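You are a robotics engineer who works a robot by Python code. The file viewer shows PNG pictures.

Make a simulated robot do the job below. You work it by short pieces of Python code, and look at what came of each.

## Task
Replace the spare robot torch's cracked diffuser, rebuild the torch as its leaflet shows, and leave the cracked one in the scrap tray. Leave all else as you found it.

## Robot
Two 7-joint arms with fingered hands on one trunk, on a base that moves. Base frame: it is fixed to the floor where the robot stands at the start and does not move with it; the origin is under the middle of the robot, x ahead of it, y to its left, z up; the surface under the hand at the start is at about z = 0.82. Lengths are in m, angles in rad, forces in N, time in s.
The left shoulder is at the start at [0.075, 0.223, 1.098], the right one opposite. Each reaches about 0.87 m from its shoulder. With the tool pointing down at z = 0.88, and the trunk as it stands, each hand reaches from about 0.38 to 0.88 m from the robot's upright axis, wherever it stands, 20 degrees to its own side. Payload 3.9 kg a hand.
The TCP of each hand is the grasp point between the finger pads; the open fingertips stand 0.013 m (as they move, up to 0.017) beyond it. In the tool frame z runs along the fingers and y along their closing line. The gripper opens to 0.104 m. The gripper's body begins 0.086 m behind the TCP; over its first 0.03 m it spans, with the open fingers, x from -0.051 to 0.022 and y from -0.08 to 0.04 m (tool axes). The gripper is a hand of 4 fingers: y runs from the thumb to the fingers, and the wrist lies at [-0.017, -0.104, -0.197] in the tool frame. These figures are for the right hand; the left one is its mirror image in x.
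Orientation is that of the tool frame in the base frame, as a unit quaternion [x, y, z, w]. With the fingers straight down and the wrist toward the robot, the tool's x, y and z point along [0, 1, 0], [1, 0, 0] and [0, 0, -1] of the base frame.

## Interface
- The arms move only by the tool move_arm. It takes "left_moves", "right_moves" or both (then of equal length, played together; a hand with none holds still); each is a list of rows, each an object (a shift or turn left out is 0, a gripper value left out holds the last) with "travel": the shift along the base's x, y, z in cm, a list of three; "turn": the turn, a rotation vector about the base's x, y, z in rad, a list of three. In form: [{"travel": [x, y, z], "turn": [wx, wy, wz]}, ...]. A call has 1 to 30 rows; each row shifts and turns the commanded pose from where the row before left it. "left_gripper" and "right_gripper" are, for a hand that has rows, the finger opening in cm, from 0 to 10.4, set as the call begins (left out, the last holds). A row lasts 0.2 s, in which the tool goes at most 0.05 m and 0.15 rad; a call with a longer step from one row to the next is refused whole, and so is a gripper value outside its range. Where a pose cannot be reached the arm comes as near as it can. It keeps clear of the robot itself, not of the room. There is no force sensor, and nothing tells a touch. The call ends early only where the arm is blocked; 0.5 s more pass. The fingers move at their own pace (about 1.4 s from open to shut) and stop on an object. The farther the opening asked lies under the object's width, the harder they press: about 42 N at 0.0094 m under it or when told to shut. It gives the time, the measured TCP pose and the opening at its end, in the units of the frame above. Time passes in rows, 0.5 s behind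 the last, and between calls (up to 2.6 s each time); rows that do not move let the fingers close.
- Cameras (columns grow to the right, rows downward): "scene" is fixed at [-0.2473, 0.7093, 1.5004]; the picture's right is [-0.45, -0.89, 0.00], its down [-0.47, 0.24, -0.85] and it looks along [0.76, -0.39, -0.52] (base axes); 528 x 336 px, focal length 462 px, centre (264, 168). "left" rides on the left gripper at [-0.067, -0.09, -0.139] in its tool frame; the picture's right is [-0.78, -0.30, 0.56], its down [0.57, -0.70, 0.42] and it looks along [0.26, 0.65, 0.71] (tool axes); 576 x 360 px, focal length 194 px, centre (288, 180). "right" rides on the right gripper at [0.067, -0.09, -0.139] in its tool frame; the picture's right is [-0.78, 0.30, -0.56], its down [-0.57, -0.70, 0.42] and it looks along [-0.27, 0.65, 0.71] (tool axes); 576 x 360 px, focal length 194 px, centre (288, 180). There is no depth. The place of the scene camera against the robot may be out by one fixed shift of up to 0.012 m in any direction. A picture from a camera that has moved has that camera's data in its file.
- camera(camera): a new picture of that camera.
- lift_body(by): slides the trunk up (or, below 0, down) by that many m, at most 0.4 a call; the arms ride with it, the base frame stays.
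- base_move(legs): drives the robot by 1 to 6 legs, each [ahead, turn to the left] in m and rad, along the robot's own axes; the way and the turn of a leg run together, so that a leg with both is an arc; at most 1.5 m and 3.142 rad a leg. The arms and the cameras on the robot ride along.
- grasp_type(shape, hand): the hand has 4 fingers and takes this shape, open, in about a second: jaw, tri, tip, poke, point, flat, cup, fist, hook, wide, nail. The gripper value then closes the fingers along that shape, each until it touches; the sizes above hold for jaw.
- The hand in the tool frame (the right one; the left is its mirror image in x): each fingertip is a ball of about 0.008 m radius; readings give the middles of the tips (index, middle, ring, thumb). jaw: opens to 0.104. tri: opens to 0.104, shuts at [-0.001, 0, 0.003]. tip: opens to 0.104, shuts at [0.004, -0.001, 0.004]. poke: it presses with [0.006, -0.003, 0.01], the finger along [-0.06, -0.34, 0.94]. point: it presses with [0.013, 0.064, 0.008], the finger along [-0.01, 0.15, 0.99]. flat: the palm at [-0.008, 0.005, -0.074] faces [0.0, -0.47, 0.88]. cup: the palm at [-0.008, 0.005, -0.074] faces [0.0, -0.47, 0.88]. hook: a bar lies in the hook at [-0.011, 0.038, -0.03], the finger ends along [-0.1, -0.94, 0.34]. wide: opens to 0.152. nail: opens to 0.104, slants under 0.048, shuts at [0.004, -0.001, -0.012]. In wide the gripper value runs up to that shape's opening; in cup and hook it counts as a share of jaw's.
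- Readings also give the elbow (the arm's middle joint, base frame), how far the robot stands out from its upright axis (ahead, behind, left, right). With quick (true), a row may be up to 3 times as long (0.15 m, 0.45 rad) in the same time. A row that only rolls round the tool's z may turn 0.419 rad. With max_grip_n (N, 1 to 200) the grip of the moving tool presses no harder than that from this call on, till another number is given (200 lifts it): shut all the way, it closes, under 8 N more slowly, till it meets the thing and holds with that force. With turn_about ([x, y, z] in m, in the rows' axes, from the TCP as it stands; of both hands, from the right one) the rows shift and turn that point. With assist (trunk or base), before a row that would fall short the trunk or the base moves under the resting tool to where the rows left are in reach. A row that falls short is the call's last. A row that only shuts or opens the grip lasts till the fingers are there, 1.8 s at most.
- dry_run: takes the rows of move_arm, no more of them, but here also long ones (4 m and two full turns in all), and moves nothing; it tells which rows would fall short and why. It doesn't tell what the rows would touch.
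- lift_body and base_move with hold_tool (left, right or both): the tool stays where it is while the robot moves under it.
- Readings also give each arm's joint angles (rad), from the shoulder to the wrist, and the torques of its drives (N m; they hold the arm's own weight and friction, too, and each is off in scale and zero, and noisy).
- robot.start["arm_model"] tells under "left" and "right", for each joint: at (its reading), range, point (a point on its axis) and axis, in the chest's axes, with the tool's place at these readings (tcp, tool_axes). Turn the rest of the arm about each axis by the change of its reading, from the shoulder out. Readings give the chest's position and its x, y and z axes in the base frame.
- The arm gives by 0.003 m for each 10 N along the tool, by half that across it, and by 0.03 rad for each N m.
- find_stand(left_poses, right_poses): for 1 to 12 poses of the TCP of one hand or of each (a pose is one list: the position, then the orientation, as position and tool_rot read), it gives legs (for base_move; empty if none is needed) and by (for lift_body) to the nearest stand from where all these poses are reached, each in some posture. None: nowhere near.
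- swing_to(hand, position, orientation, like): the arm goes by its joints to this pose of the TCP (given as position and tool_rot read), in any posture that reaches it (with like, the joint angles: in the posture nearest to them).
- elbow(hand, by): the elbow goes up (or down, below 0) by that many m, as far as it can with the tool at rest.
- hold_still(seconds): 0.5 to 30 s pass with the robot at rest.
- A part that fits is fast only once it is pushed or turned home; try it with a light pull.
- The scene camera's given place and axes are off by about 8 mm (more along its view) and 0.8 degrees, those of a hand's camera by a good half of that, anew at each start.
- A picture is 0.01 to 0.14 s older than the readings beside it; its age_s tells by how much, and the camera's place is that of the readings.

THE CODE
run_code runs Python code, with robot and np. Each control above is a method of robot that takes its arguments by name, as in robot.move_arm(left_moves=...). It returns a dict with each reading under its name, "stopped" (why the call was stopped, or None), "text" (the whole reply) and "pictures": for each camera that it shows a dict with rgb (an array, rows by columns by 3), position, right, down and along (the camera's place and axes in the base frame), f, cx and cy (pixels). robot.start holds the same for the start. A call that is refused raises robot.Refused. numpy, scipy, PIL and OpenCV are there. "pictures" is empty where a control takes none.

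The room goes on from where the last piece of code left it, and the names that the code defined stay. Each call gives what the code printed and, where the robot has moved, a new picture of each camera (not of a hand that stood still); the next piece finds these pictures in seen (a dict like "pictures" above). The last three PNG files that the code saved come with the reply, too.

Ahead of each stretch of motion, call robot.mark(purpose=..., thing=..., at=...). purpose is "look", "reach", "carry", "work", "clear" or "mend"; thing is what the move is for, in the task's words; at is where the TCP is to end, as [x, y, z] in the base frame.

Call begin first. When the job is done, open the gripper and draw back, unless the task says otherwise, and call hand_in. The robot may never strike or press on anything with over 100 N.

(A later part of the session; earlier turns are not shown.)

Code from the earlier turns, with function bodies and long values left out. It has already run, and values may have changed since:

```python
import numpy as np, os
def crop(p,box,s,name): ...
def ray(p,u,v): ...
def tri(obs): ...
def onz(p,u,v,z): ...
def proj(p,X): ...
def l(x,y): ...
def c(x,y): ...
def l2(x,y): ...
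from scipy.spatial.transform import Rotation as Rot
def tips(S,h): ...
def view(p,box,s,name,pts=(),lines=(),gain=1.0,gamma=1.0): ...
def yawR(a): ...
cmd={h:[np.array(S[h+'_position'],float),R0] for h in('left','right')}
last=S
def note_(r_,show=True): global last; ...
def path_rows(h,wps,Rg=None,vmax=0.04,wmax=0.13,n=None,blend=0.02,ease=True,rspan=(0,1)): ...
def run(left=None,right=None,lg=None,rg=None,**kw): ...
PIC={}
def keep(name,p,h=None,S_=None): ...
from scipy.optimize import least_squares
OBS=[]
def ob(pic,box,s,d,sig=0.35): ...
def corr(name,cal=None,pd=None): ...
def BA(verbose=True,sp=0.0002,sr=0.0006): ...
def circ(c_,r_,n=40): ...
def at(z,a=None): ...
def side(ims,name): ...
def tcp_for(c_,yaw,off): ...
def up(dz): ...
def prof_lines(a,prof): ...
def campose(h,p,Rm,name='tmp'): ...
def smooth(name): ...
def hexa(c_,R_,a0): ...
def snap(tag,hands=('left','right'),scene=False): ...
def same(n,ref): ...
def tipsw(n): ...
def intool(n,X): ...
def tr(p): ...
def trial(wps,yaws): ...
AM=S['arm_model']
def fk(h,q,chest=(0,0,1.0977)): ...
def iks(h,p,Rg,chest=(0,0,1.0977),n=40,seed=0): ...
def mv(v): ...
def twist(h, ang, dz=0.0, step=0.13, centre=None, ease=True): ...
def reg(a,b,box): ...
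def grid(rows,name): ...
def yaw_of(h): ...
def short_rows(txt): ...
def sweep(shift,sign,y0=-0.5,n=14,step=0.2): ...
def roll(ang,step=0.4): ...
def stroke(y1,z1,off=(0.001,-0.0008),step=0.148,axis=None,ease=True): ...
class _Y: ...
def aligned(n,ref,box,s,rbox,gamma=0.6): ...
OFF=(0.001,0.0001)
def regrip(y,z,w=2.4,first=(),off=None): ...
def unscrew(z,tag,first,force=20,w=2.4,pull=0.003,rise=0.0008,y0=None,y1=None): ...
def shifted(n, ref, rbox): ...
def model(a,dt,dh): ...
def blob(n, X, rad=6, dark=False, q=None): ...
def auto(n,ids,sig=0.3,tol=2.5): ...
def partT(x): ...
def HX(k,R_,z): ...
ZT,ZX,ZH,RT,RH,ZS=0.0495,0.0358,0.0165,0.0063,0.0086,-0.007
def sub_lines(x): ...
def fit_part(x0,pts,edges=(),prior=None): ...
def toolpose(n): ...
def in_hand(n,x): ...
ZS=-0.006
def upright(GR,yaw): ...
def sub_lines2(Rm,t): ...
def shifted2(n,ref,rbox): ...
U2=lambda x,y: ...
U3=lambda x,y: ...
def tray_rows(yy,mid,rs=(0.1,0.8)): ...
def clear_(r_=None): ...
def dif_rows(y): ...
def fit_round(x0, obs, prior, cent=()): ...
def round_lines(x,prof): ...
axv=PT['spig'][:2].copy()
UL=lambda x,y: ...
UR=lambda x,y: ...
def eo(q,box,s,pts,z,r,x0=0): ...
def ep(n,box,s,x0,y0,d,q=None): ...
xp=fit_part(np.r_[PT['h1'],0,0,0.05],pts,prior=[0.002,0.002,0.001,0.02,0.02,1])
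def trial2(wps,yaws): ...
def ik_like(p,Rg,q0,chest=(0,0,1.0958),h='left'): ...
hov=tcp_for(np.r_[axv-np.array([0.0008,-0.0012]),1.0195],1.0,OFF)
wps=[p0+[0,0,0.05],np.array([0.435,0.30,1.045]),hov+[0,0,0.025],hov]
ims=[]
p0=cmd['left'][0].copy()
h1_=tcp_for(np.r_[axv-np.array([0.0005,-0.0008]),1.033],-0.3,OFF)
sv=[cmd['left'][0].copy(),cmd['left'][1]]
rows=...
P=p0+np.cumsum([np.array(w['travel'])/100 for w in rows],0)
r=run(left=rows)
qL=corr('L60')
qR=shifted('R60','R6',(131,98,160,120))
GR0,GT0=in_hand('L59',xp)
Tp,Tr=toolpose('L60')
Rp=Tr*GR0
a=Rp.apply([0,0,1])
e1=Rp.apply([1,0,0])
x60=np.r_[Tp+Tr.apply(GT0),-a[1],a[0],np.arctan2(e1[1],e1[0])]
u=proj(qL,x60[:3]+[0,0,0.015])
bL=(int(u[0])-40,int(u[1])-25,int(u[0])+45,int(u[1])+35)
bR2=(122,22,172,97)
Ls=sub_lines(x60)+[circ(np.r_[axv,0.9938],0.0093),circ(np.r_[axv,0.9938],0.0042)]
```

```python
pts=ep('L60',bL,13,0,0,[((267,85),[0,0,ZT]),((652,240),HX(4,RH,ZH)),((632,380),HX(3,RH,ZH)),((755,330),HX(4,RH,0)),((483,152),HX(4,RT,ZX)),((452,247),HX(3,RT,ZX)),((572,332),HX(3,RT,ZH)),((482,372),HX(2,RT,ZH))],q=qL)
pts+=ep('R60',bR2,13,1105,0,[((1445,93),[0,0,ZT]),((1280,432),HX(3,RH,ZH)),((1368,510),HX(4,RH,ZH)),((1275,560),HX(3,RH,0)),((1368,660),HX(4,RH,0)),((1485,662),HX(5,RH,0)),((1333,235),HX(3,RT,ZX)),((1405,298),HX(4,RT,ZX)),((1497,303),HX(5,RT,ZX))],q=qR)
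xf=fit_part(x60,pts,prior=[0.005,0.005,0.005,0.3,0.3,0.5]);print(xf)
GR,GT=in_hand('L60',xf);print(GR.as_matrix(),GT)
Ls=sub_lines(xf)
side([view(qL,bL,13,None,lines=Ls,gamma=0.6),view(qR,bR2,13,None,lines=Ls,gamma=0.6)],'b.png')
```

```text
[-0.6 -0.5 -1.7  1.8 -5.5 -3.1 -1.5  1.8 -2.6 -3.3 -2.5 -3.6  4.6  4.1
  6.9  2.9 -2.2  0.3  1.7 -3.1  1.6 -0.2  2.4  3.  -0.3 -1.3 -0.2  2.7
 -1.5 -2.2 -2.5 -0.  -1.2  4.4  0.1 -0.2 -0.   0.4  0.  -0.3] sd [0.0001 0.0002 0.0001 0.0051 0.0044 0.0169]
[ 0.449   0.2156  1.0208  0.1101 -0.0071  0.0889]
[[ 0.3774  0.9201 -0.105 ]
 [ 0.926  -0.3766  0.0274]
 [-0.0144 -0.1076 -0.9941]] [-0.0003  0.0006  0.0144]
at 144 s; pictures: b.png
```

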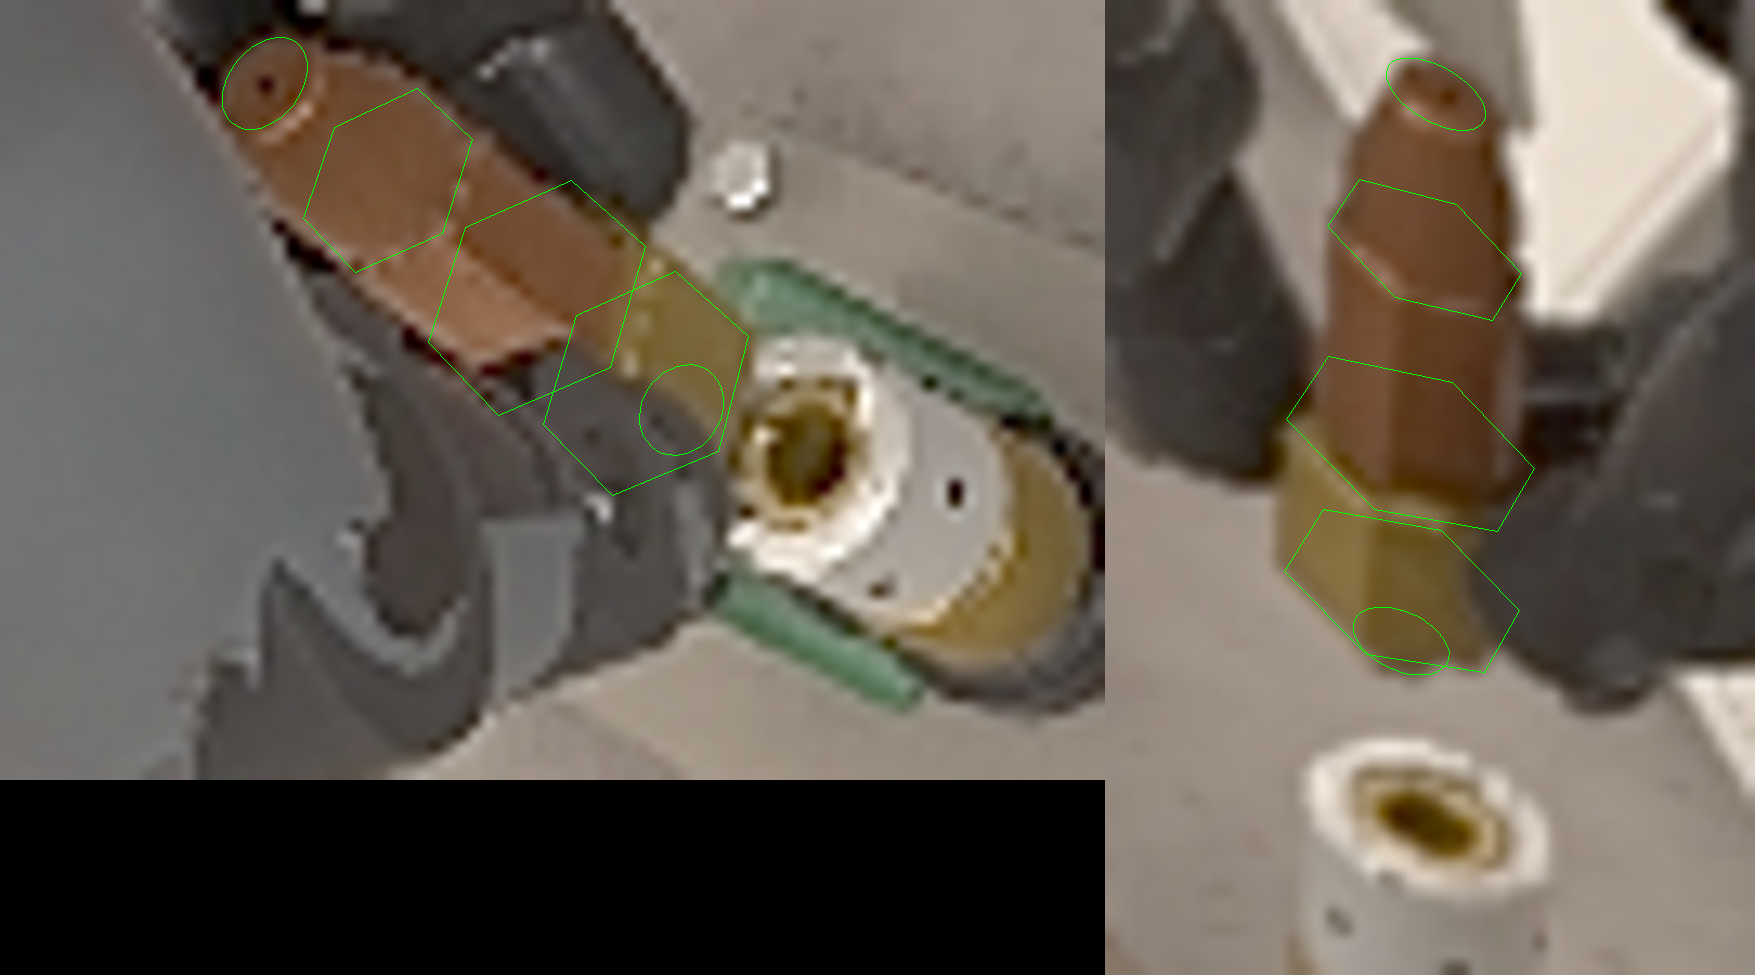

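```python
pts2=[p for i,p in enumerate(pts) if i not in(6,7)]
xf=fit_part(x60,pts2,prior=[0.005,0.005,0.005,0.3,0.3,0.5]);print(xf)
GR,GT=in_hand('L60',xf);print(GR.as_matrix(),GT)
def part_pose(B,yaw):
    Rg=upright(GR,yaw);return np.array(B)-Rg.apply(GT),Rg
g,Rg=part_pose(np.r_[axv,0.9938+0.006+0.005],1.0)
g=g-np.array([0.0005,-0.001,0.001]);print(g,(Rg*yawR(1.0).inv()).as_rotvec())
rows=path_rows('left',[g],Rg,wmax=0.147);print(len(rows),robot.dry_run(left_moves=rows)['text'].split('\n')[0][:200])
r=run(left=rows);print(r['left_joint angles'],r['left_fingertips'])
snap('61');auto('L61',['bNL','bNR','bFL','bFR','peg','h1','h2'],tol=4);BA(verbose=False,sp=0.0006,sr=0.0012)
qL=corr('L61');qR=shifted('R61','R6',(131,98,160,120))
def part_x(n):
    Tp,Tr=toolpose(n);Rp=Tr*GR;a=Rp.apply([0,0,1]);e1=Rp.apply([1,0,0])
    return np.r_[Tp+Tr.apply(GT),-a[1],a[0],np.arctan2(e1[1],e1[0])]
x61=part_x('L61');print(x61,x61[:3]-np.r_[axv,0.9938])
bR2=(122,35,172,110)
side([view(qL,bL,13,None,gamma=0.6),view(qR,bR2,13,None,gamma=0.6)],'a.png')
Ls=sub_lines(x61)+[circ(np.r_[axv,0.9938],0.0093),circ(np.r_[axv,0.9938],0.0042),circ(np.r_[axv,0.975],0.0093)]
side([view(qL,bL,13,None,lines=Ls,gamma=0.6),view(qR,bR2,13,None,lines=Ls,gamma=0.6)],'b.png')
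```

```text
[-0.8  1.7 -1.4  2.1 -2.6 -2.8 -0.7  2.5 -2.9 -2.8 -0.8 -3.2 -2.8  0.4
 -0.1 -1.7  2.   0.7 -0.4  4.2 -0.9 -0.6 -1.6  1.6 -2.3 -0.9 -1.5  0.9
 -1.   3.9 -0.1 -0.1 -0.1  0.4  0.1 -0.1] sd [0.0002 0.0002 0.0001 0.0053 0.0048 0.02  ]
[0.4481 0.2159 1.0204 0.1075 0.0101 0.1854]
[[ 0.4651  0.8799 -0.0975]
 [ 0.8852 -0.4632  0.043 ]
 [-0.0073 -0.1063 -0.9943]] [-0.0003 -0.0004  0.0148]
[0.4493 0.2176 1.0185] [-0.0165 -0.1055  0.    ]
11 left hand would fall short: row 5 (row 5: joint 1, 4 at its end (1 is at the shoulder); short by 0.003 m and 0.14 rad; another posture of the arm reaches the last pose; with assist the robot looks for
# 76 t 145.8 stopped None pics []
  left [0.4539, 0.2164, 1.0294] err mm [ 4.6 -1.2 10.9] rot [ 0.053  0.056 -0.828] w 0.0069 elbow [0.1087, 0.4845, 1.2151]
  right [0.5194, 0.0003, 1.0836] err mm [-0.6  0.3 -1.4] rot [-0.001 -0.002  0.   ] w 0.0139 elbow [0.3299, -0.3752, 1.1513]
[-1.016, 1.983, 1.346, 2.51, 1.356, -1.253, 1.398] [[-0.0076, 0.0127, 0.0044], [0.0107, 0.0059, 0.003], [0.0303, -0.004, -0.0648], [0.0001, -0.0123, 0.0022]]
L61 tcp_s [0.4525 0.2162 1.0295] -cmd [ 3.2 -1.4 11. ] [ 0.0541  0.0568 -0.8271]
R61 tcp_s [0.5194 0.0007 1.0841] -cmd [-0.6  0.7 -0.9] [ 0.0001 -0.0019  0.0001]
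L61 bNL [ 0.41 -0.64]; L61 bNR [ 0.43 -0.46]; L61 bFL [ 1.45 -3.39]; L61 bFR [ 0.41 -0.29]; L61 peg [ 0.45 -0.6 ]; L61 h1 [ 0.39 -0.73]; L61 h2 [ 0.63 -0.77]; 
[0.4522 0.2162 1.0149 0.0709 0.0297 0.657 ] [0.0007 0.0003 0.0211]
at 146 s; pictures: scene, left, a.png, b.png
```

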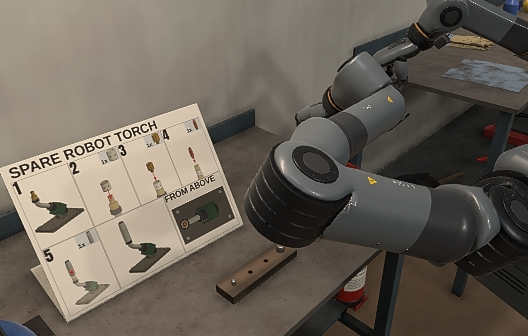

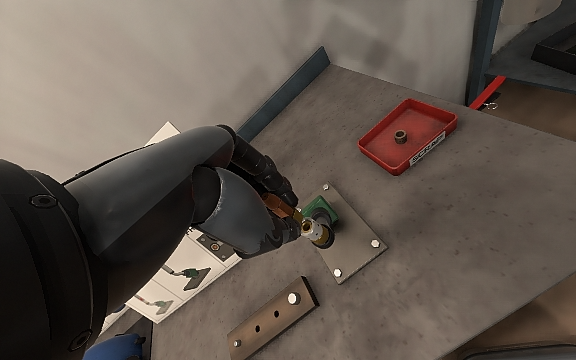

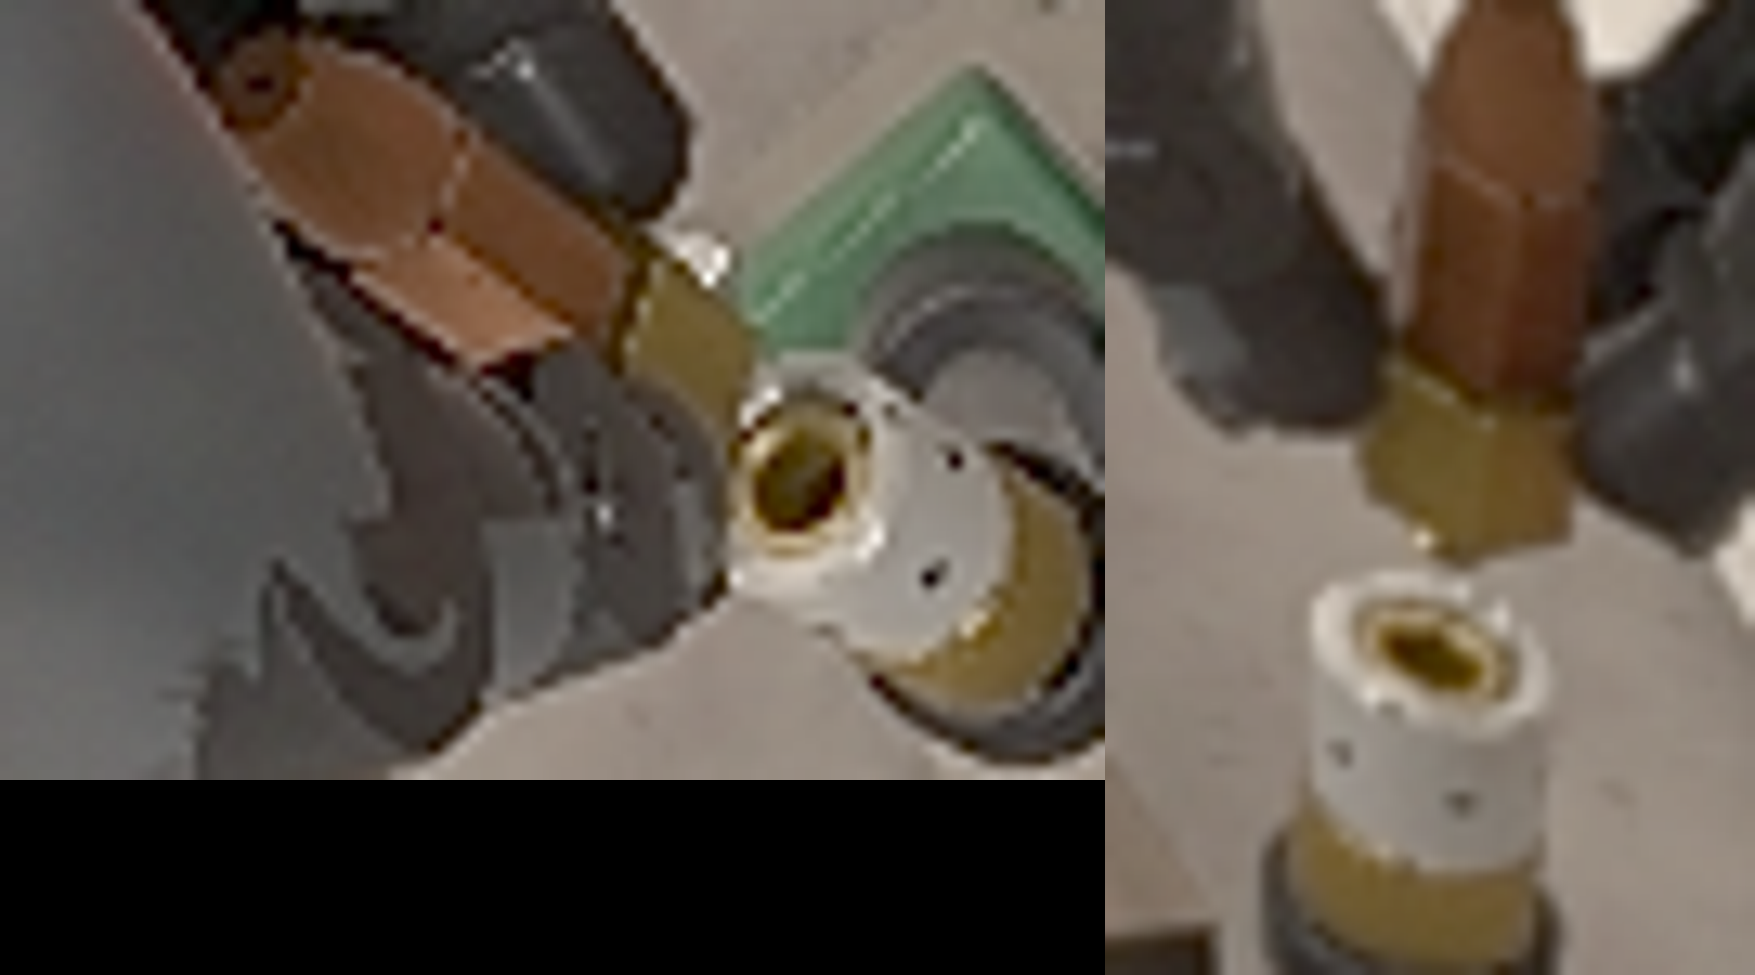

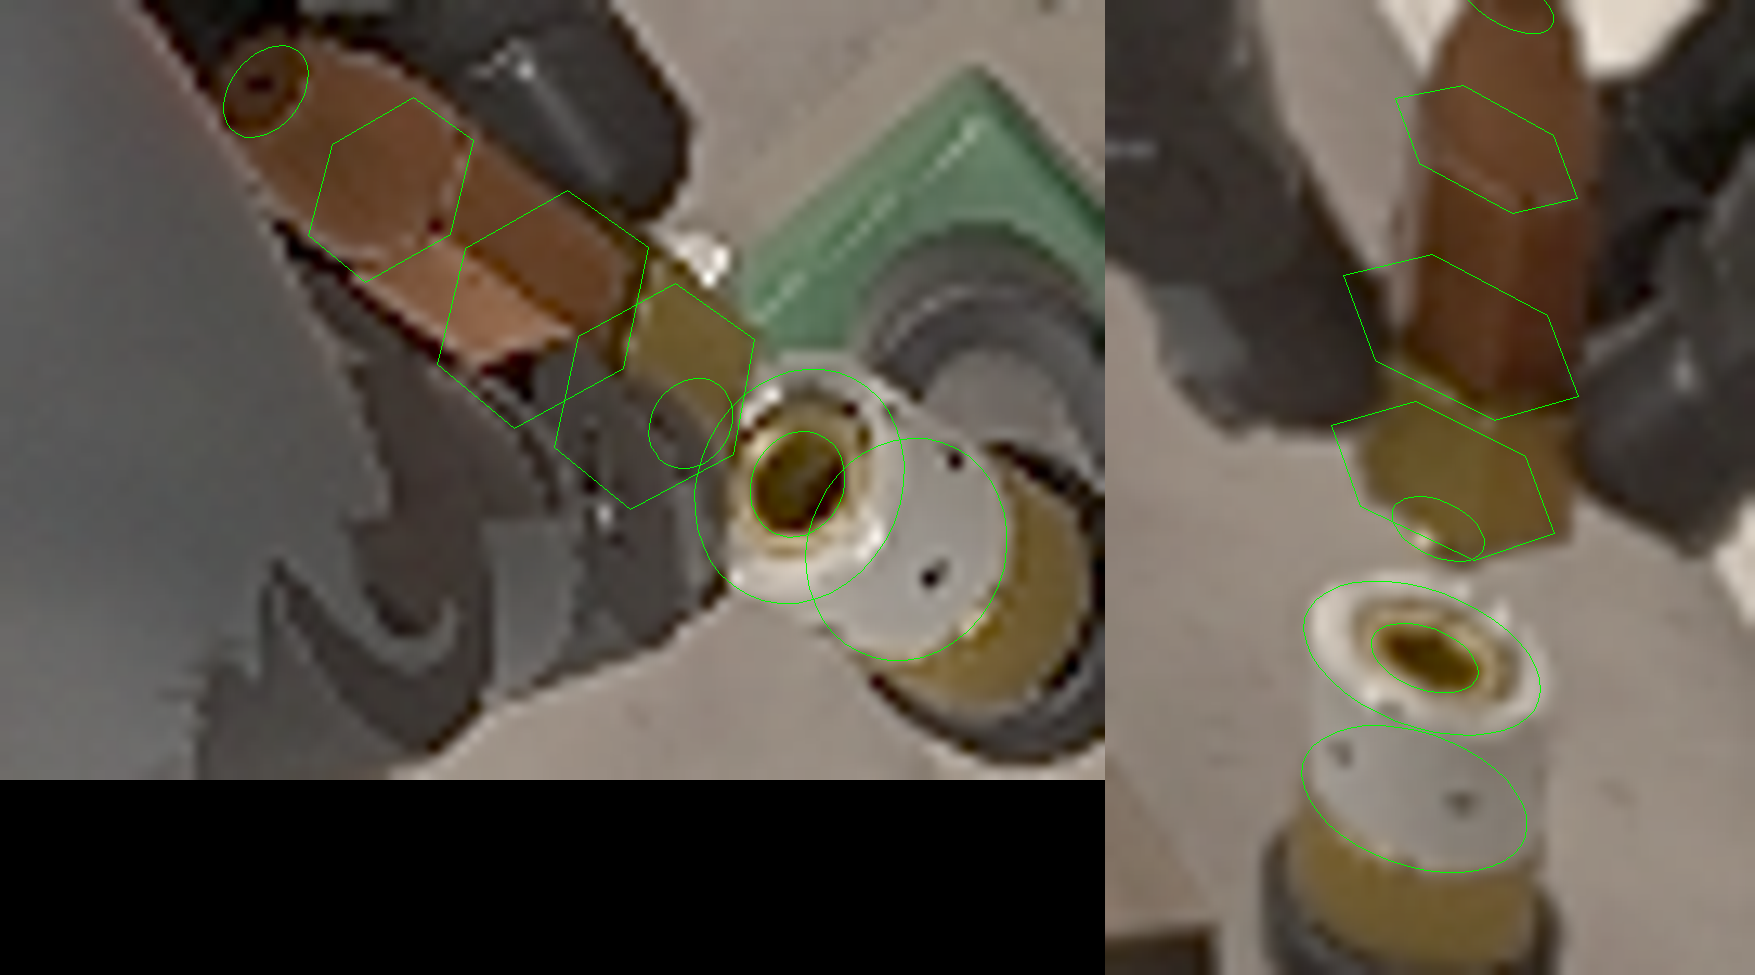

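```python
OBS[:]=[o for o in OBS if not(o[0]=='L61' and o[1]=='bFL')];BA(verbose=False,sp=0.0006,sr=0.0012)
KEY='left fingertips at the last pose, as now bent (base frame)'
acc=[]
for k in range(10):
    d=(k-4.5)*0.0001
    acc.append(np.array(robot.dry_run(left_moves=[mv([d,d,d+0.01])])[KEY])-[d,d,d+0.01])
Wt=np.mean(acc,0);tp=np.array(last['left_fingertips'])
Rc,rs=Rot.align_vectors(Wt-Wt.mean(0),tp-tp.mean(0));pc=Wt.mean(0)-Rc.apply(tp.mean(0));print(pc,rs)
Rq=Rot.from_quat(last['left_tool_rot'])
p5=PIC['L60']['cmd'][0].copy();R5=PIC['L60']['cmd'][1]
for w in rows[:5]:p5=p5+np.array(w['travel'])/100;R5=Rot.from_rotvec(w['turn'])*R5
print('row5',p5,(Rc*R5.inv()).as_rotvec(),'reading',last['left_position'],(Rc*Rq.inv()).as_rotvec())
```

```text
[0.453  0.2166 1.0284] 0.0005980638522862158
row5 [0.45   0.2166 1.0262] [ 0.0114  0.0111 -0.1362] reading [0.4539, 0.2164, 1.0294] [ 0.0007 -0.0021  0.0014]
at 146 s; pictures: scene
```

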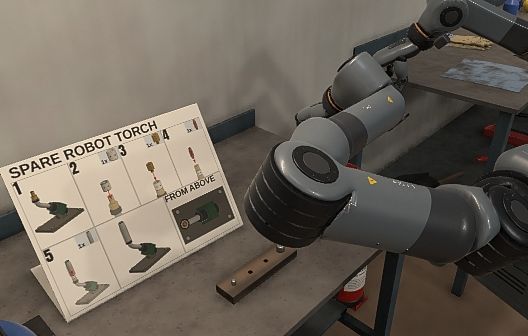

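```python
cmd['left']=[pc.copy(),Rot.concatenate([Rc,Rq]).mean()]
for dz in(0,-0.04,-0.07,-0.10):
    ch=(0,0,1.096+dz);q=np.array(last['left_joint angles']);out=[]
    for y in(0.17,0.5,1.0,0.5,0.2,0,-0.3,-0.8,-1.4,-1.9,-2.3):
        g,Rg=part_pose(np.r_[axv,0.998],y);q,e=ik_like(g,Rg,q,chest=ch);out.append(np.r_[y,q,e*1000,fk('left',q,ch)[2][3]])
    print(dz);print(np.round(np.array(out),2)[[2,4,5,6,8,10]])
    qr,e=ik_like(cmd['right'][0],cmd['right'][1],last['right_joint angles'],chest=ch,h='right');print(' right',np.round(qr,2),e)
    qr,e=ik_like(np.array([0.4504,0.2168,1.115]),yawR(0.85),qr,chest=ch,h='right');print(' right hi',np.round(qr,2),e)
    qr,e=ik_like(np.array([0.4504,0.2168,1.012]),yawR(0.85),qr,chest=ch,h='right');print(' right lo',np.round(qr,2),e)
print(np.array(AM['right']['range']).T)
```

```text
0
[[ 1.   -1.11  2.28  1.43  2.44  1.42 -1.73  2.32  0.02  0.18  0.44  1.24]
 [ 0.2  -1.15  1.96  1.39  2.51  1.28 -1.17  1.45  9.52  0.1   0.49  1.21]
 [ 0.   -1.15  1.89  1.38  2.51  1.34 -1.04  1.2   4.72  0.08  0.49  1.2 ]
 [-0.3  -1.15  1.84  1.38  2.47  1.55 -0.89  0.77  0.02  0.07  0.5   1.2 ]
 [-1.4  -1.15  2.13  1.39  1.91  2.57 -1.16 -0.87  0.03  0.15  0.47  1.22]
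 [-2.3  -1.15  2.5   1.34  1.53  2.74 -1.7  -1.64  0.01  0.23  0.4   1.24]]
 right [ 1.44  0.97 -0.83  1.69 -1.59  1.36 -2.88] 2.2169398940339996e-07
 right hi [ 1.81  0.4  -0.96  1.35 -1.7   1.38 -2.62] 1.7942699829336553e-05
 right lo [ 1.65  0.41 -1.08  1.5  -1.83  1.24 -2.53] 8.019371895680601e-06
-0.04
[[ 1.   -0.93  2.28  1.39  2.39  1.55 -1.75  2.26  0.02  0.17  0.44  1.22]
 [ 0.2  -0.96  1.93  1.36  2.51  1.41 -1.24  1.4   0.01  0.09  0.49  1.17]
 [ 0.   -0.97  1.88  1.35  2.49  1.49 -1.12  1.15  0.01  0.08  0.49  1.16]
 [-0.3  -0.96  1.85  1.34  2.42  1.7  -0.99  0.72  0.02  0.07  0.5   1.16]
 [-1.4  -1.11  2.13  1.44  1.86  2.59 -1.25 -0.82  0.03  0.15  0.47  1.19]
 [-2.3  -1.15  2.5   1.44  1.49  2.74 -1.79 -1.57  0.01  0.23  0.4   1.2 ]]
 right [ 1.52  0.95 -0.81  1.61 -1.55  1.42 -2.9 ] 3.578446714893825e-06
 right hi [ 1.88  0.4  -0.93  1.27 -1.65  1.42 -2.66] 1.845094128905303e-05
 right lo [ 1.72  0.42 -1.04  1.46 -1.77  1.29 -2.56] 9.12520685927603e-06
-0.07
[[ 1.   -0.88  2.28  1.42  2.34  1.61 -1.79  2.21  0.02  0.17  0.44  1.19]
 [ 0.2  -0.91  1.95  1.41  2.46  1.51 -1.3   1.36  0.01  0.1   0.49  1.14]
 [ 0.   -0.92  1.9   1.41  2.44  1.59 -1.18  1.11  0.01  0.09  0.49  1.14]
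 [-0.3  -0.92  1.87  1.4   2.36  1.78 -1.06  0.7   0.01  0.08  0.49  1.13]
 [-1.4  -1.08  2.14  1.48  1.82  2.61 -1.31 -0.78  0.03  0.15  0.46  1.16]
 [-2.3  -1.15  2.5   1.52  1.44  2.75 -1.86 -1.52  0.01  0.23  0.4   1.18]]
 right [ 1.58  0.93 -0.8   1.55 -1.53  1.47 -2.91] 6.452848031092569e-06
 right hi [ 1.94  0.39 -0.92  1.19 -1.61  1.45 -2.7 ] 1.9229974542742825e-05
 right lo [ 1.77  0.42 -1.01  1.41 -1.72  1.32 -2.59] 1.0183947954757423e-05
-0.1
[[ 1.   -0.84  2.29  1.46  2.28  1.66 -1.83  2.16  0.01  0.16  0.43  1.17]
 [ 0.2  -0.86  1.97  1.46  2.4   1.6  -1.35  1.32  0.01  0.1   0.48  1.12]
 [ 0.   -0.87  1.92  1.45  2.38  1.67 -1.24  1.08  0.01  0.09  0.49  1.11]
 [-0.3  -0.88  1.89  1.45  2.3   1.85 -1.13  0.68  0.01  0.08  0.49  1.11]
 [-1.4  -1.06  2.16  1.53  1.76  2.62 -1.37 -0.74  0.03  0.15  0.46  1.14]
 [-2.3  -1.15  2.52  1.59  1.38  2.75 -1.93 -1.47  0.01  0.23  0.4   1.15]]
 right [ 1.64  0.91 -0.79  1.48 -1.51  1.52 -2.93] 9.724878872437646e-06
 right hi [ 2.    0.38 -0.9   1.1  -1.58  1.49 -2.74] 2.0544692804712808e-05
 right lo [ 1.82  0.42 -0.99  1.36 -1.68  1.35 -2.62] 1.1525573136809175e-05
[[-1.1519 -0.4014 -2.5656  0.0349 -2.8623 -2.0071 -3.002 ]
 [ 2.9671  2.5656  2.5656  2.5133  2.8623  2.0071  3.002 ]]
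at 146 s; pictures: none, as the robot has not moved
```

```python
r=robot.lift_body(by=-0.055,hold_tool='both');note_(r);print(r['text'])
def get_cmd(h):
    K=h+' fingertips at the last pose, as now bent (base frame)';acc=[]
    for k in range(10):
        d=(k-4.5)*0.0001
        acc.append(np.array(robot.dry_run(**{h+'_moves':[mv([d,d,d+0.005])]})[K])-[d,d,d+0.005])
    Wt=np.mean(acc,0);tp=np.array(last[h+'_fingertips'])
    Rc,rs=Rot.align_vectors(Wt-Wt.mean(0),tp-tp.mean(0));pc=Wt.mean(0)-Rc.apply(tp.mean(0))
    print(h,pc,np.round((pc-cmd[h][0])*1e3,1),(Rc*cmd[h][1].inv()).as_rotvec(),(Rc*Rot.from_quat(last[h+'_tool_rot']).inv()).as_rotvec(),rs);return pc,Rc
cl=get_cmd('left');cr=get_cmd('right')
```

```text
# 77 t 147.4 stopped None pics []
  left [0.452, 0.2158, 1.0288] err mm [-1.  -0.8  0.4] rot [-0.     0.001 -0.001] w 0.0069 elbow [0.1097, 0.4803, 1.1667]
  right [0.5212, -0.0003, 1.085] err mm [ 1.2 -0.3  0. ] rot [ 0.001 -0.003  0.   ] w 0.0139 elbow [0.3341, -0.3658, 1.1202]
t: 147.4
left_position: [0.452, 0.2158, 1.0288]
left_tool_rot: [0.644, 0.765, 0.002, 0.018]
left_grip_width: 0.0069
left_shape: tri
left_fingertips: [[-0.0076, 0.0127, 0.0044], [0.0107, 0.0059, 0.003], [0.0303, -0.004, -0.0648], [0.0001, -0.0123, 0.0022]]
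left_joint angles: [-0.948, 2.004, 1.466, 2.423, 1.532, -1.351, 1.312]
left_joint torques: [5.84, 2.32, 7.32, -4.91, -1.45, 0.34, 0.06]
left_elbow: [0.1097, 0.4803, 1.1667]
right_position: [0.5212, -0.0003, 1.085]
right_tool_rot: [0.385, 0.923, 0.001, 0.001]
right_grip_width: 0.0139
right_shape: tri
right_fingertips: [[0.0085, 0.0124, 0.0031], [-0.01, 0.0145, 0.0043], [-0.03, -0.0041, -0.0638], [0.0005, -0.0181, 0.0032]]
right_joint angles: [1.548, 0.942, -0.799, 1.587, -1.545, 1.447, -2.902]
right_joint torques: [17.1, 4.71, 8.44, -0.72, 0.59, -0.96, 0.15]
right_elbow: [0.3341, -0.3658, 1.1202]
trunk travel left (down, up): [-0.493, 0.447]
robot x, y, heading: [0.0004, 0.0032, -0.002]
stands out: [0.578, 0.235, 0.553, 0.439]
chest position: [0.0008, 0.0005, 1.0404]
chest axes: [[1.0, 0.0, -0.0004], [0.0, 1.0, -0.0001], [0.0004, 0.0001, 1.0]]
left [0.4521 0.2159 1.0291] [-0.9 -0.6  0.7] [ 0.0018 -0.0031 -0.0034] [ 0.0022 -0.0042 -0.0027] 0.0005670752003556691
right [ 0.5197 -0.0003  1.0844] [-0.3 -0.3 -0.6] [-0.0068  0.0025 -0.0219] [-0.0078  0.0051 -0.0224] 0.0011586381731559833
at 147 s; pictures: scene
```

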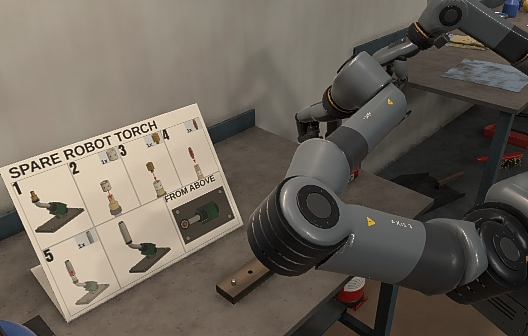

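```python
cmd['left'][0]=cl[0].copy();cmd['right'][0]=cr[0].copy()
g,Rg=part_pose(np.r_[axv,0.9938+0.006+0.005],1.0)
g=g-np.array([0.0005,-0.001,0.001])
rows=path_rows('left',[g],Rg,wmax=0.147)
test=rows+[up(-0.007)]+[{'travel':[0,0,0],'turn':[0,0,-0.2]}]*16
t=robot.dry_run(left_moves=test)['text'].split('\n')[0];print(len(rows),t)
assert t.startswith('every')
r=run(left=rows);print(r['left_joint angles'],r['left_fingertips'])
snap('62',scene=True);auto('L62',['bNL','bNR','bFR','peg','h1','h2'],tol=3);BA(verbose=False,sp=0.0006,sr=0.0012)
qL=corr('L62');qR=shifted('R62','R6',(131,98,160,120))
x62=part_x('L62');print(x62,x62[:3]-np.r_[axv,0.9938])
side([view(qL,bL,13,None,gamma=0.6),view(qR,bR2,13,None,gamma=0.6)],'a.png')
Ls=sub_lines(x62)+[circ(np.r_[axv,0.9938],0.0093),circ(np.r_[axv,0.9938],0.0042),circ(np.r_[axv,0.975],0.0093)]
side([view(qL,bL,13,None,lines=Ls,gamma=0.6),view(qR,bR2,13,None,lines=Ls,gamma=0.6)],'b.png')
side([view(PIC[n],(230,180,320,260),6,None,gamma=0.6) for n in('R6','R61','R62')],'c.png')
```

```text
8 every row is in reach
# 78 t 149.5 stopped None pics []
  left [0.4484, 0.2189, 1.0178] err mm [-0.9  1.3 -0.7] rot [-0.003 -0.004  0.   ] w 0.0068 elbow [0.158, 0.434, 1.2138]
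  right [0.519, -0.0, 1.0845] err mm [-0.7  0.3  0.1] rot [-0.001 -0.002  0.   ] w 0.0142 elbow [0.3366, -0.3619, 1.119]
[-0.75, 2.278, 1.281, 2.37, 1.628, -1.737, 2.224] [[-0.0076, 0.0127, 0.0044], [0.0113, 0.0066, 0.0037], [0.0303, -0.004, -0.0648], [0.0001, -0.0123, 0.0022]]
L62 tcp_s [0.4479 0.2189 1.0185] -cmd [-1.4  1.3 -0. ] [-0.0026 -0.001   0.0006]
R62 tcp_s [0.5196 0.0003 1.0842] -cmd [-0.2  0.5 -0.2] [-0.0001 -0.0028  0.    ]
L62 bNL [0.13 0.4 ]; L62 bNR [0.41 0.42]; L62 bFR [0.48 0.01]; 
[ 0.4496  0.2185  1.0037 -0.0024 -0.001   1.4848] [-0.0018  0.0026  0.0099]
at 149 s; pictures: scene, left, a.png, b.png, c.png
```

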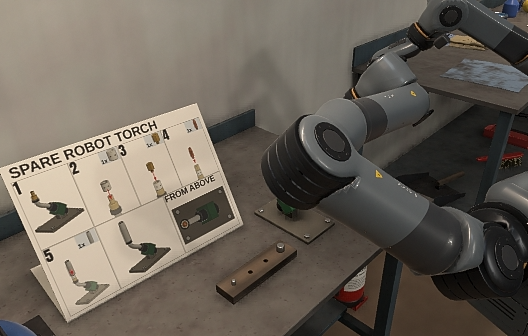

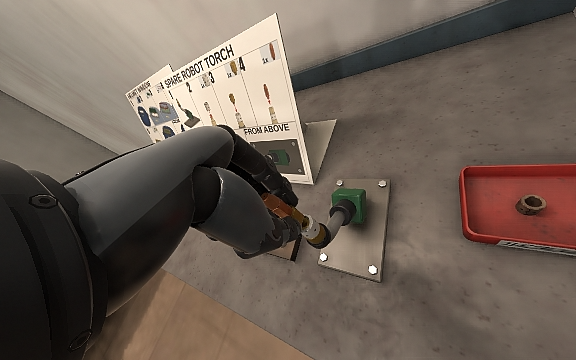

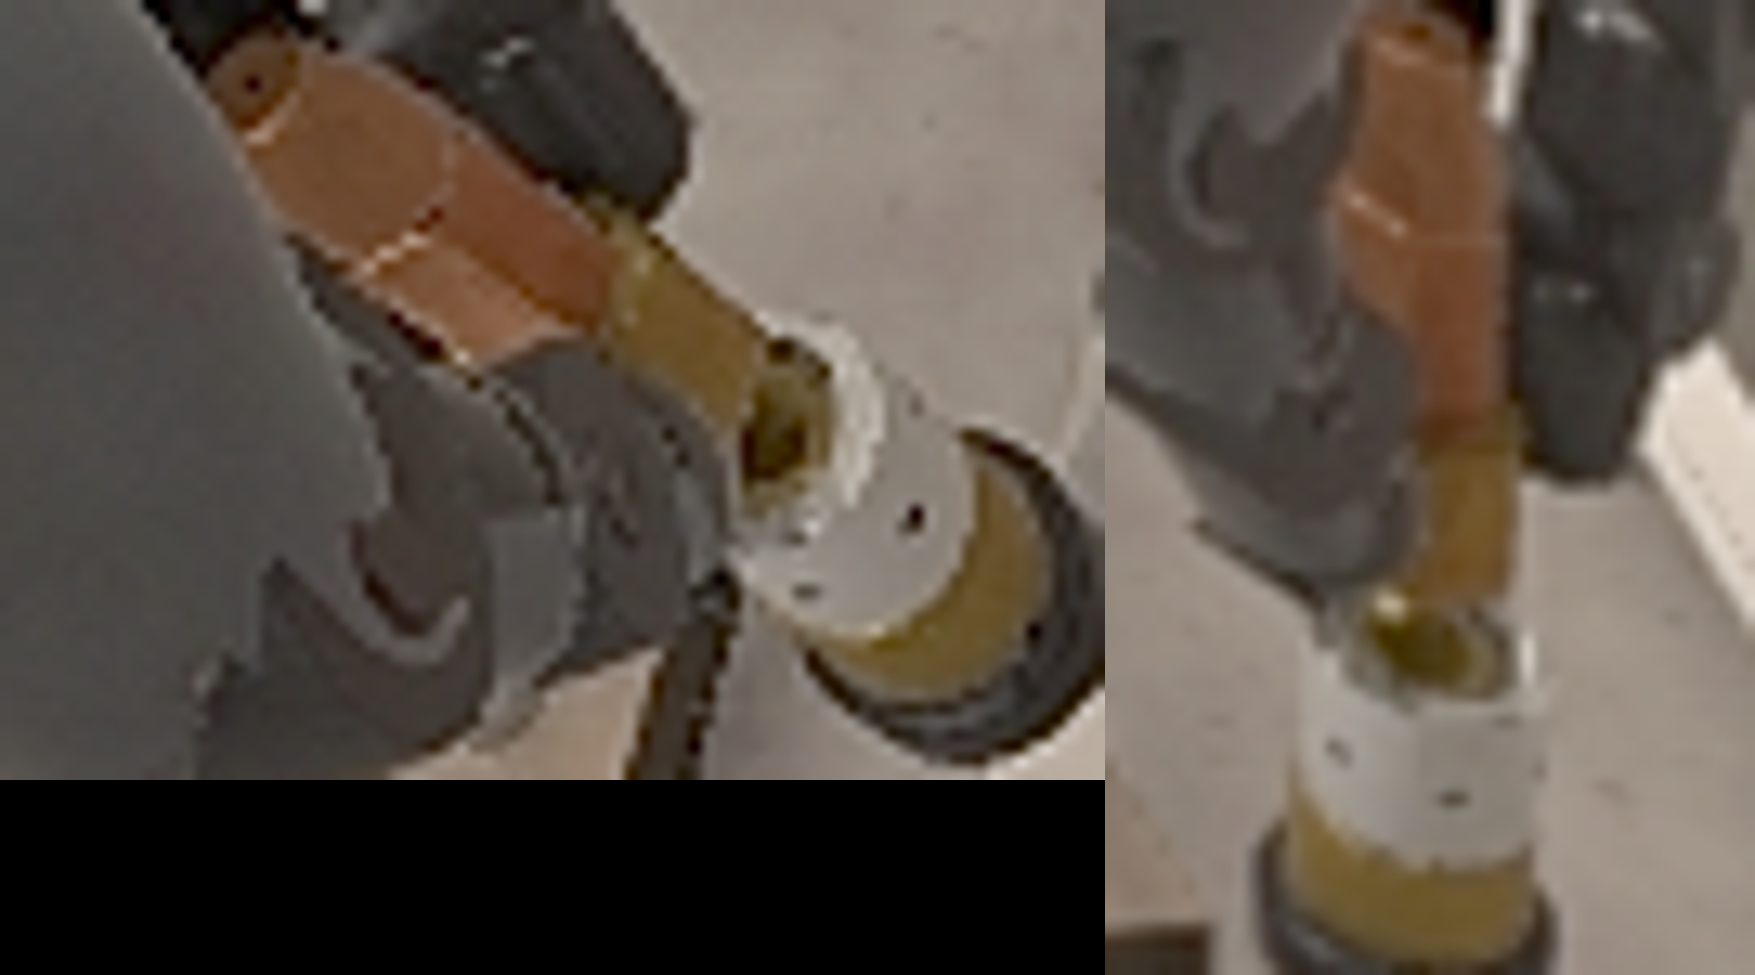

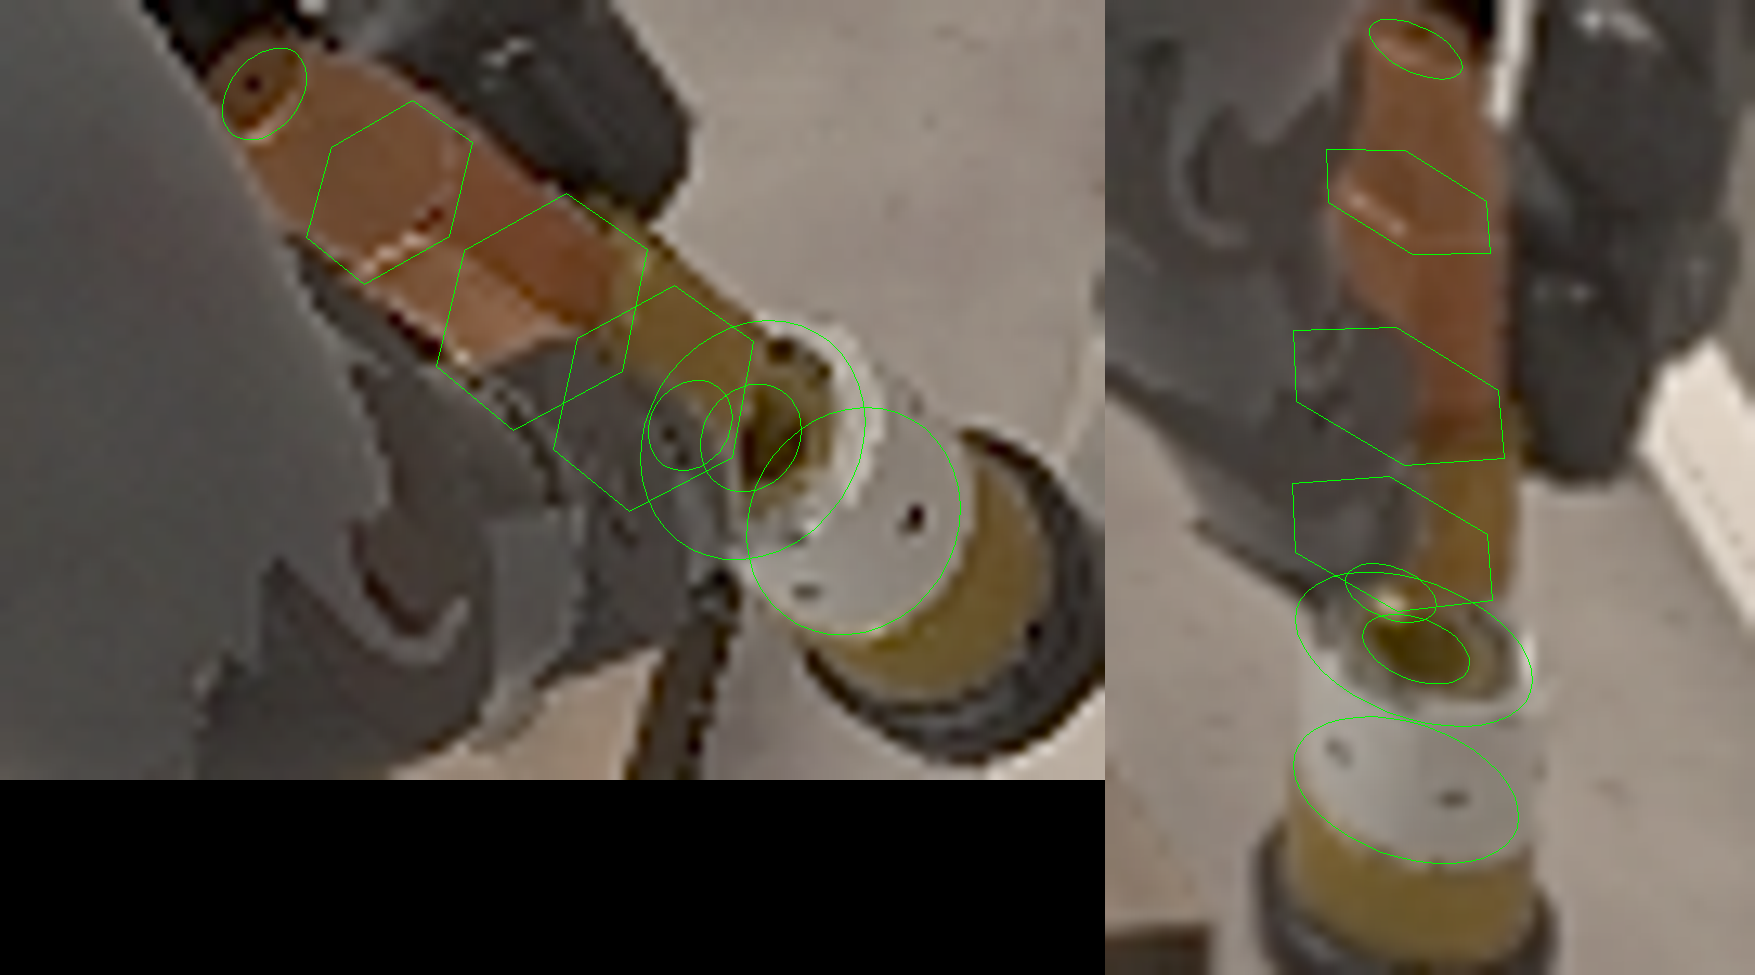

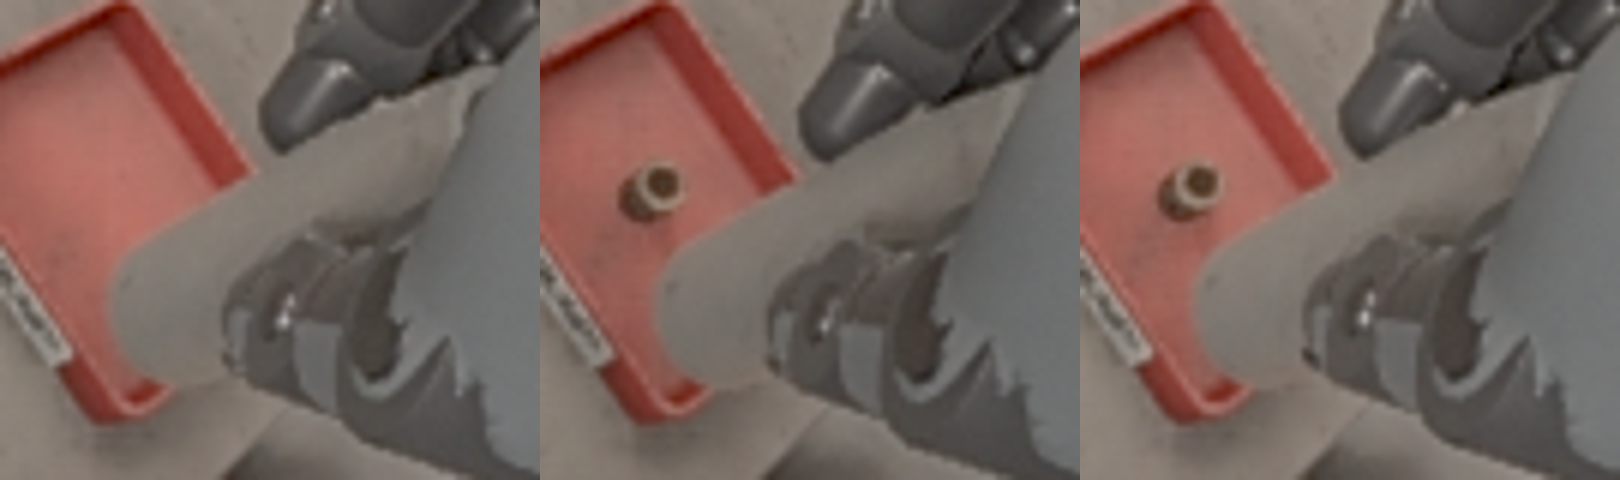

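```python
def circ_res(q,uv,C,rr):
    A=np.linspace(0,2*np.pi,361);Pw=np.array(C)+np.c_[rr*np.cos(A),rr*np.sin(A),0*A]
    D=Pw-q['position'];U_=np.c_[q['cx']+q['f']*(D@q['right'])/(D@q['along']),q['cy']+q['f']*(D@q['down'])/(D@q['along'])]
    i=np.argmin(np.linalg.norm(U_[:-1]-uv,axis=1));t_=U_[i+1]-U_[i-1 if i else -2];n_=np.array([-t_[1],t_[0]])/np.linalg.norm(t_)
    if n_@(U_[i]-U_.mean(0))<0:n_=-n_
    return n_@(uv-U_[i])
def reg_neck(q,obs):
    def mk(d): q2=dict(q);q2['cx']=q['cx']+d[0];q2['cy']=q['cy']+d[1];return q2
    f=lambda d:np.r_[[circ_res(mk(d),uv,np.r_[axv,z],rr)/0.35 for _,uv,z,rr in obs],np.array(d)/1.5]
    s_=least_squares(f,[0.,0.],diff_step=None,x_scale=1);print('shift',s_.x,np.round(f(s_.x),1));return mk(s_.x)
oL=eo(qL,bL,13,[(885,410),(870,480),(835,328),(795,318),(745,580)],0.9938,0.0093)+eo(qL,bL,13,[(978,500),(945,600),(880,637),(820,632)],0.975,0.0093)+eo(qL,bL,13,[(1050,550),(1015,655),(930,698),(860,680)],0.9605,0.0102)
oR=eo(qR,bR2,13,[(1302,620),(1540,660),(1495,718),(1420,712)],0.9938,0.0093,1105)+eo(qR,bR2,13,[(1298,770),(1350,835),(1450,870),(1530,835)],0.975,0.0093,1105)+eo(qR,bR2,13,[(1287,870),(1530,935)],0.9605,0.0102,1105)
qL2=reg_neck(qL,oL);qR2=reg_neck(qR,oR)
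pts=ep('L62',bL,13,0,0,[((252,83),[0,0,ZT]),((648,238),HX(4,RH,ZH)),((615,355),HX(3,RH,ZH)),((768,335),HX(4,RH,0)),((462,135),HX(4,RT,ZX)),((437,232),HX(3,RT,ZX)),((360,272),HX(2,RT,ZX))],q=qL2)
pts+=ep('R62',bR2,13,1105,0,[((1420,35),[0,0,ZT]),((1335,190),HX(2,RT,ZX)),((1410,238),HX(3,RT,ZX)),((1500,240),HX(4,RT,ZX)),((1523,450),HX(4,RH,ZH)),((1508,597),HX(4,RH,0))],q=qR2)
xf=fit_part(x62,pts,prior=[0.003,0.003,0.002,0.03,0.03,0.1]);print(xf)
Rm,t=partT(xf);print('stub end',Rm.apply([0,0,ZS])+t-np.r_[axv,0.9938])
Ls=sub_lines(xf)+[circ(np.r_[axv,0.9938],0.0093),circ(np.r_[axv,0.9938],0.0042),circ(np.r_[axv,0.975],0.0093)]
side([view(qL2,bL,13,None,lines=Ls,gamma=0.6),view(qR2,bR2,13,None,lines=Ls,gamma=0.6)],'b.png')
```

```text
shift [1.2853 0.2999] [ 0.9 -0.1  1.8  1.5  3.6  0.3  0.4  0.1  0.2 -0.2 -1.3 -0.7  1.1  0.9
  0.2]
shift [0.7048 0.0166] [ 0.6  0.5 -1.4 -1.6  1.1  0.6  1.3  1.3  0.8  1.3  0.5  0. ]
[ 0.9  0.3  0.6  0.5  1.1  1.  -0.8 -1.3  1.1 -0.1  0.5 -1.4 -0.7 -0.5
 -0.6 -0.7 -0.2 -0.9  1.1 -0.1 -1.4 -0.1 -2.   0.1  0.4  0.2  0.4  0.8
 -0.8 -1.2 -0.8 -0.6] sd [0.0003 0.0005 0.0005 0.0095 0.0056 0.0241]
[ 0.4509  0.2209  1.002  -0.0396 -0.0249  1.4214]
stub end [-0.0004  0.0048  0.0022]
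at 149 s; pictures: b.png
```

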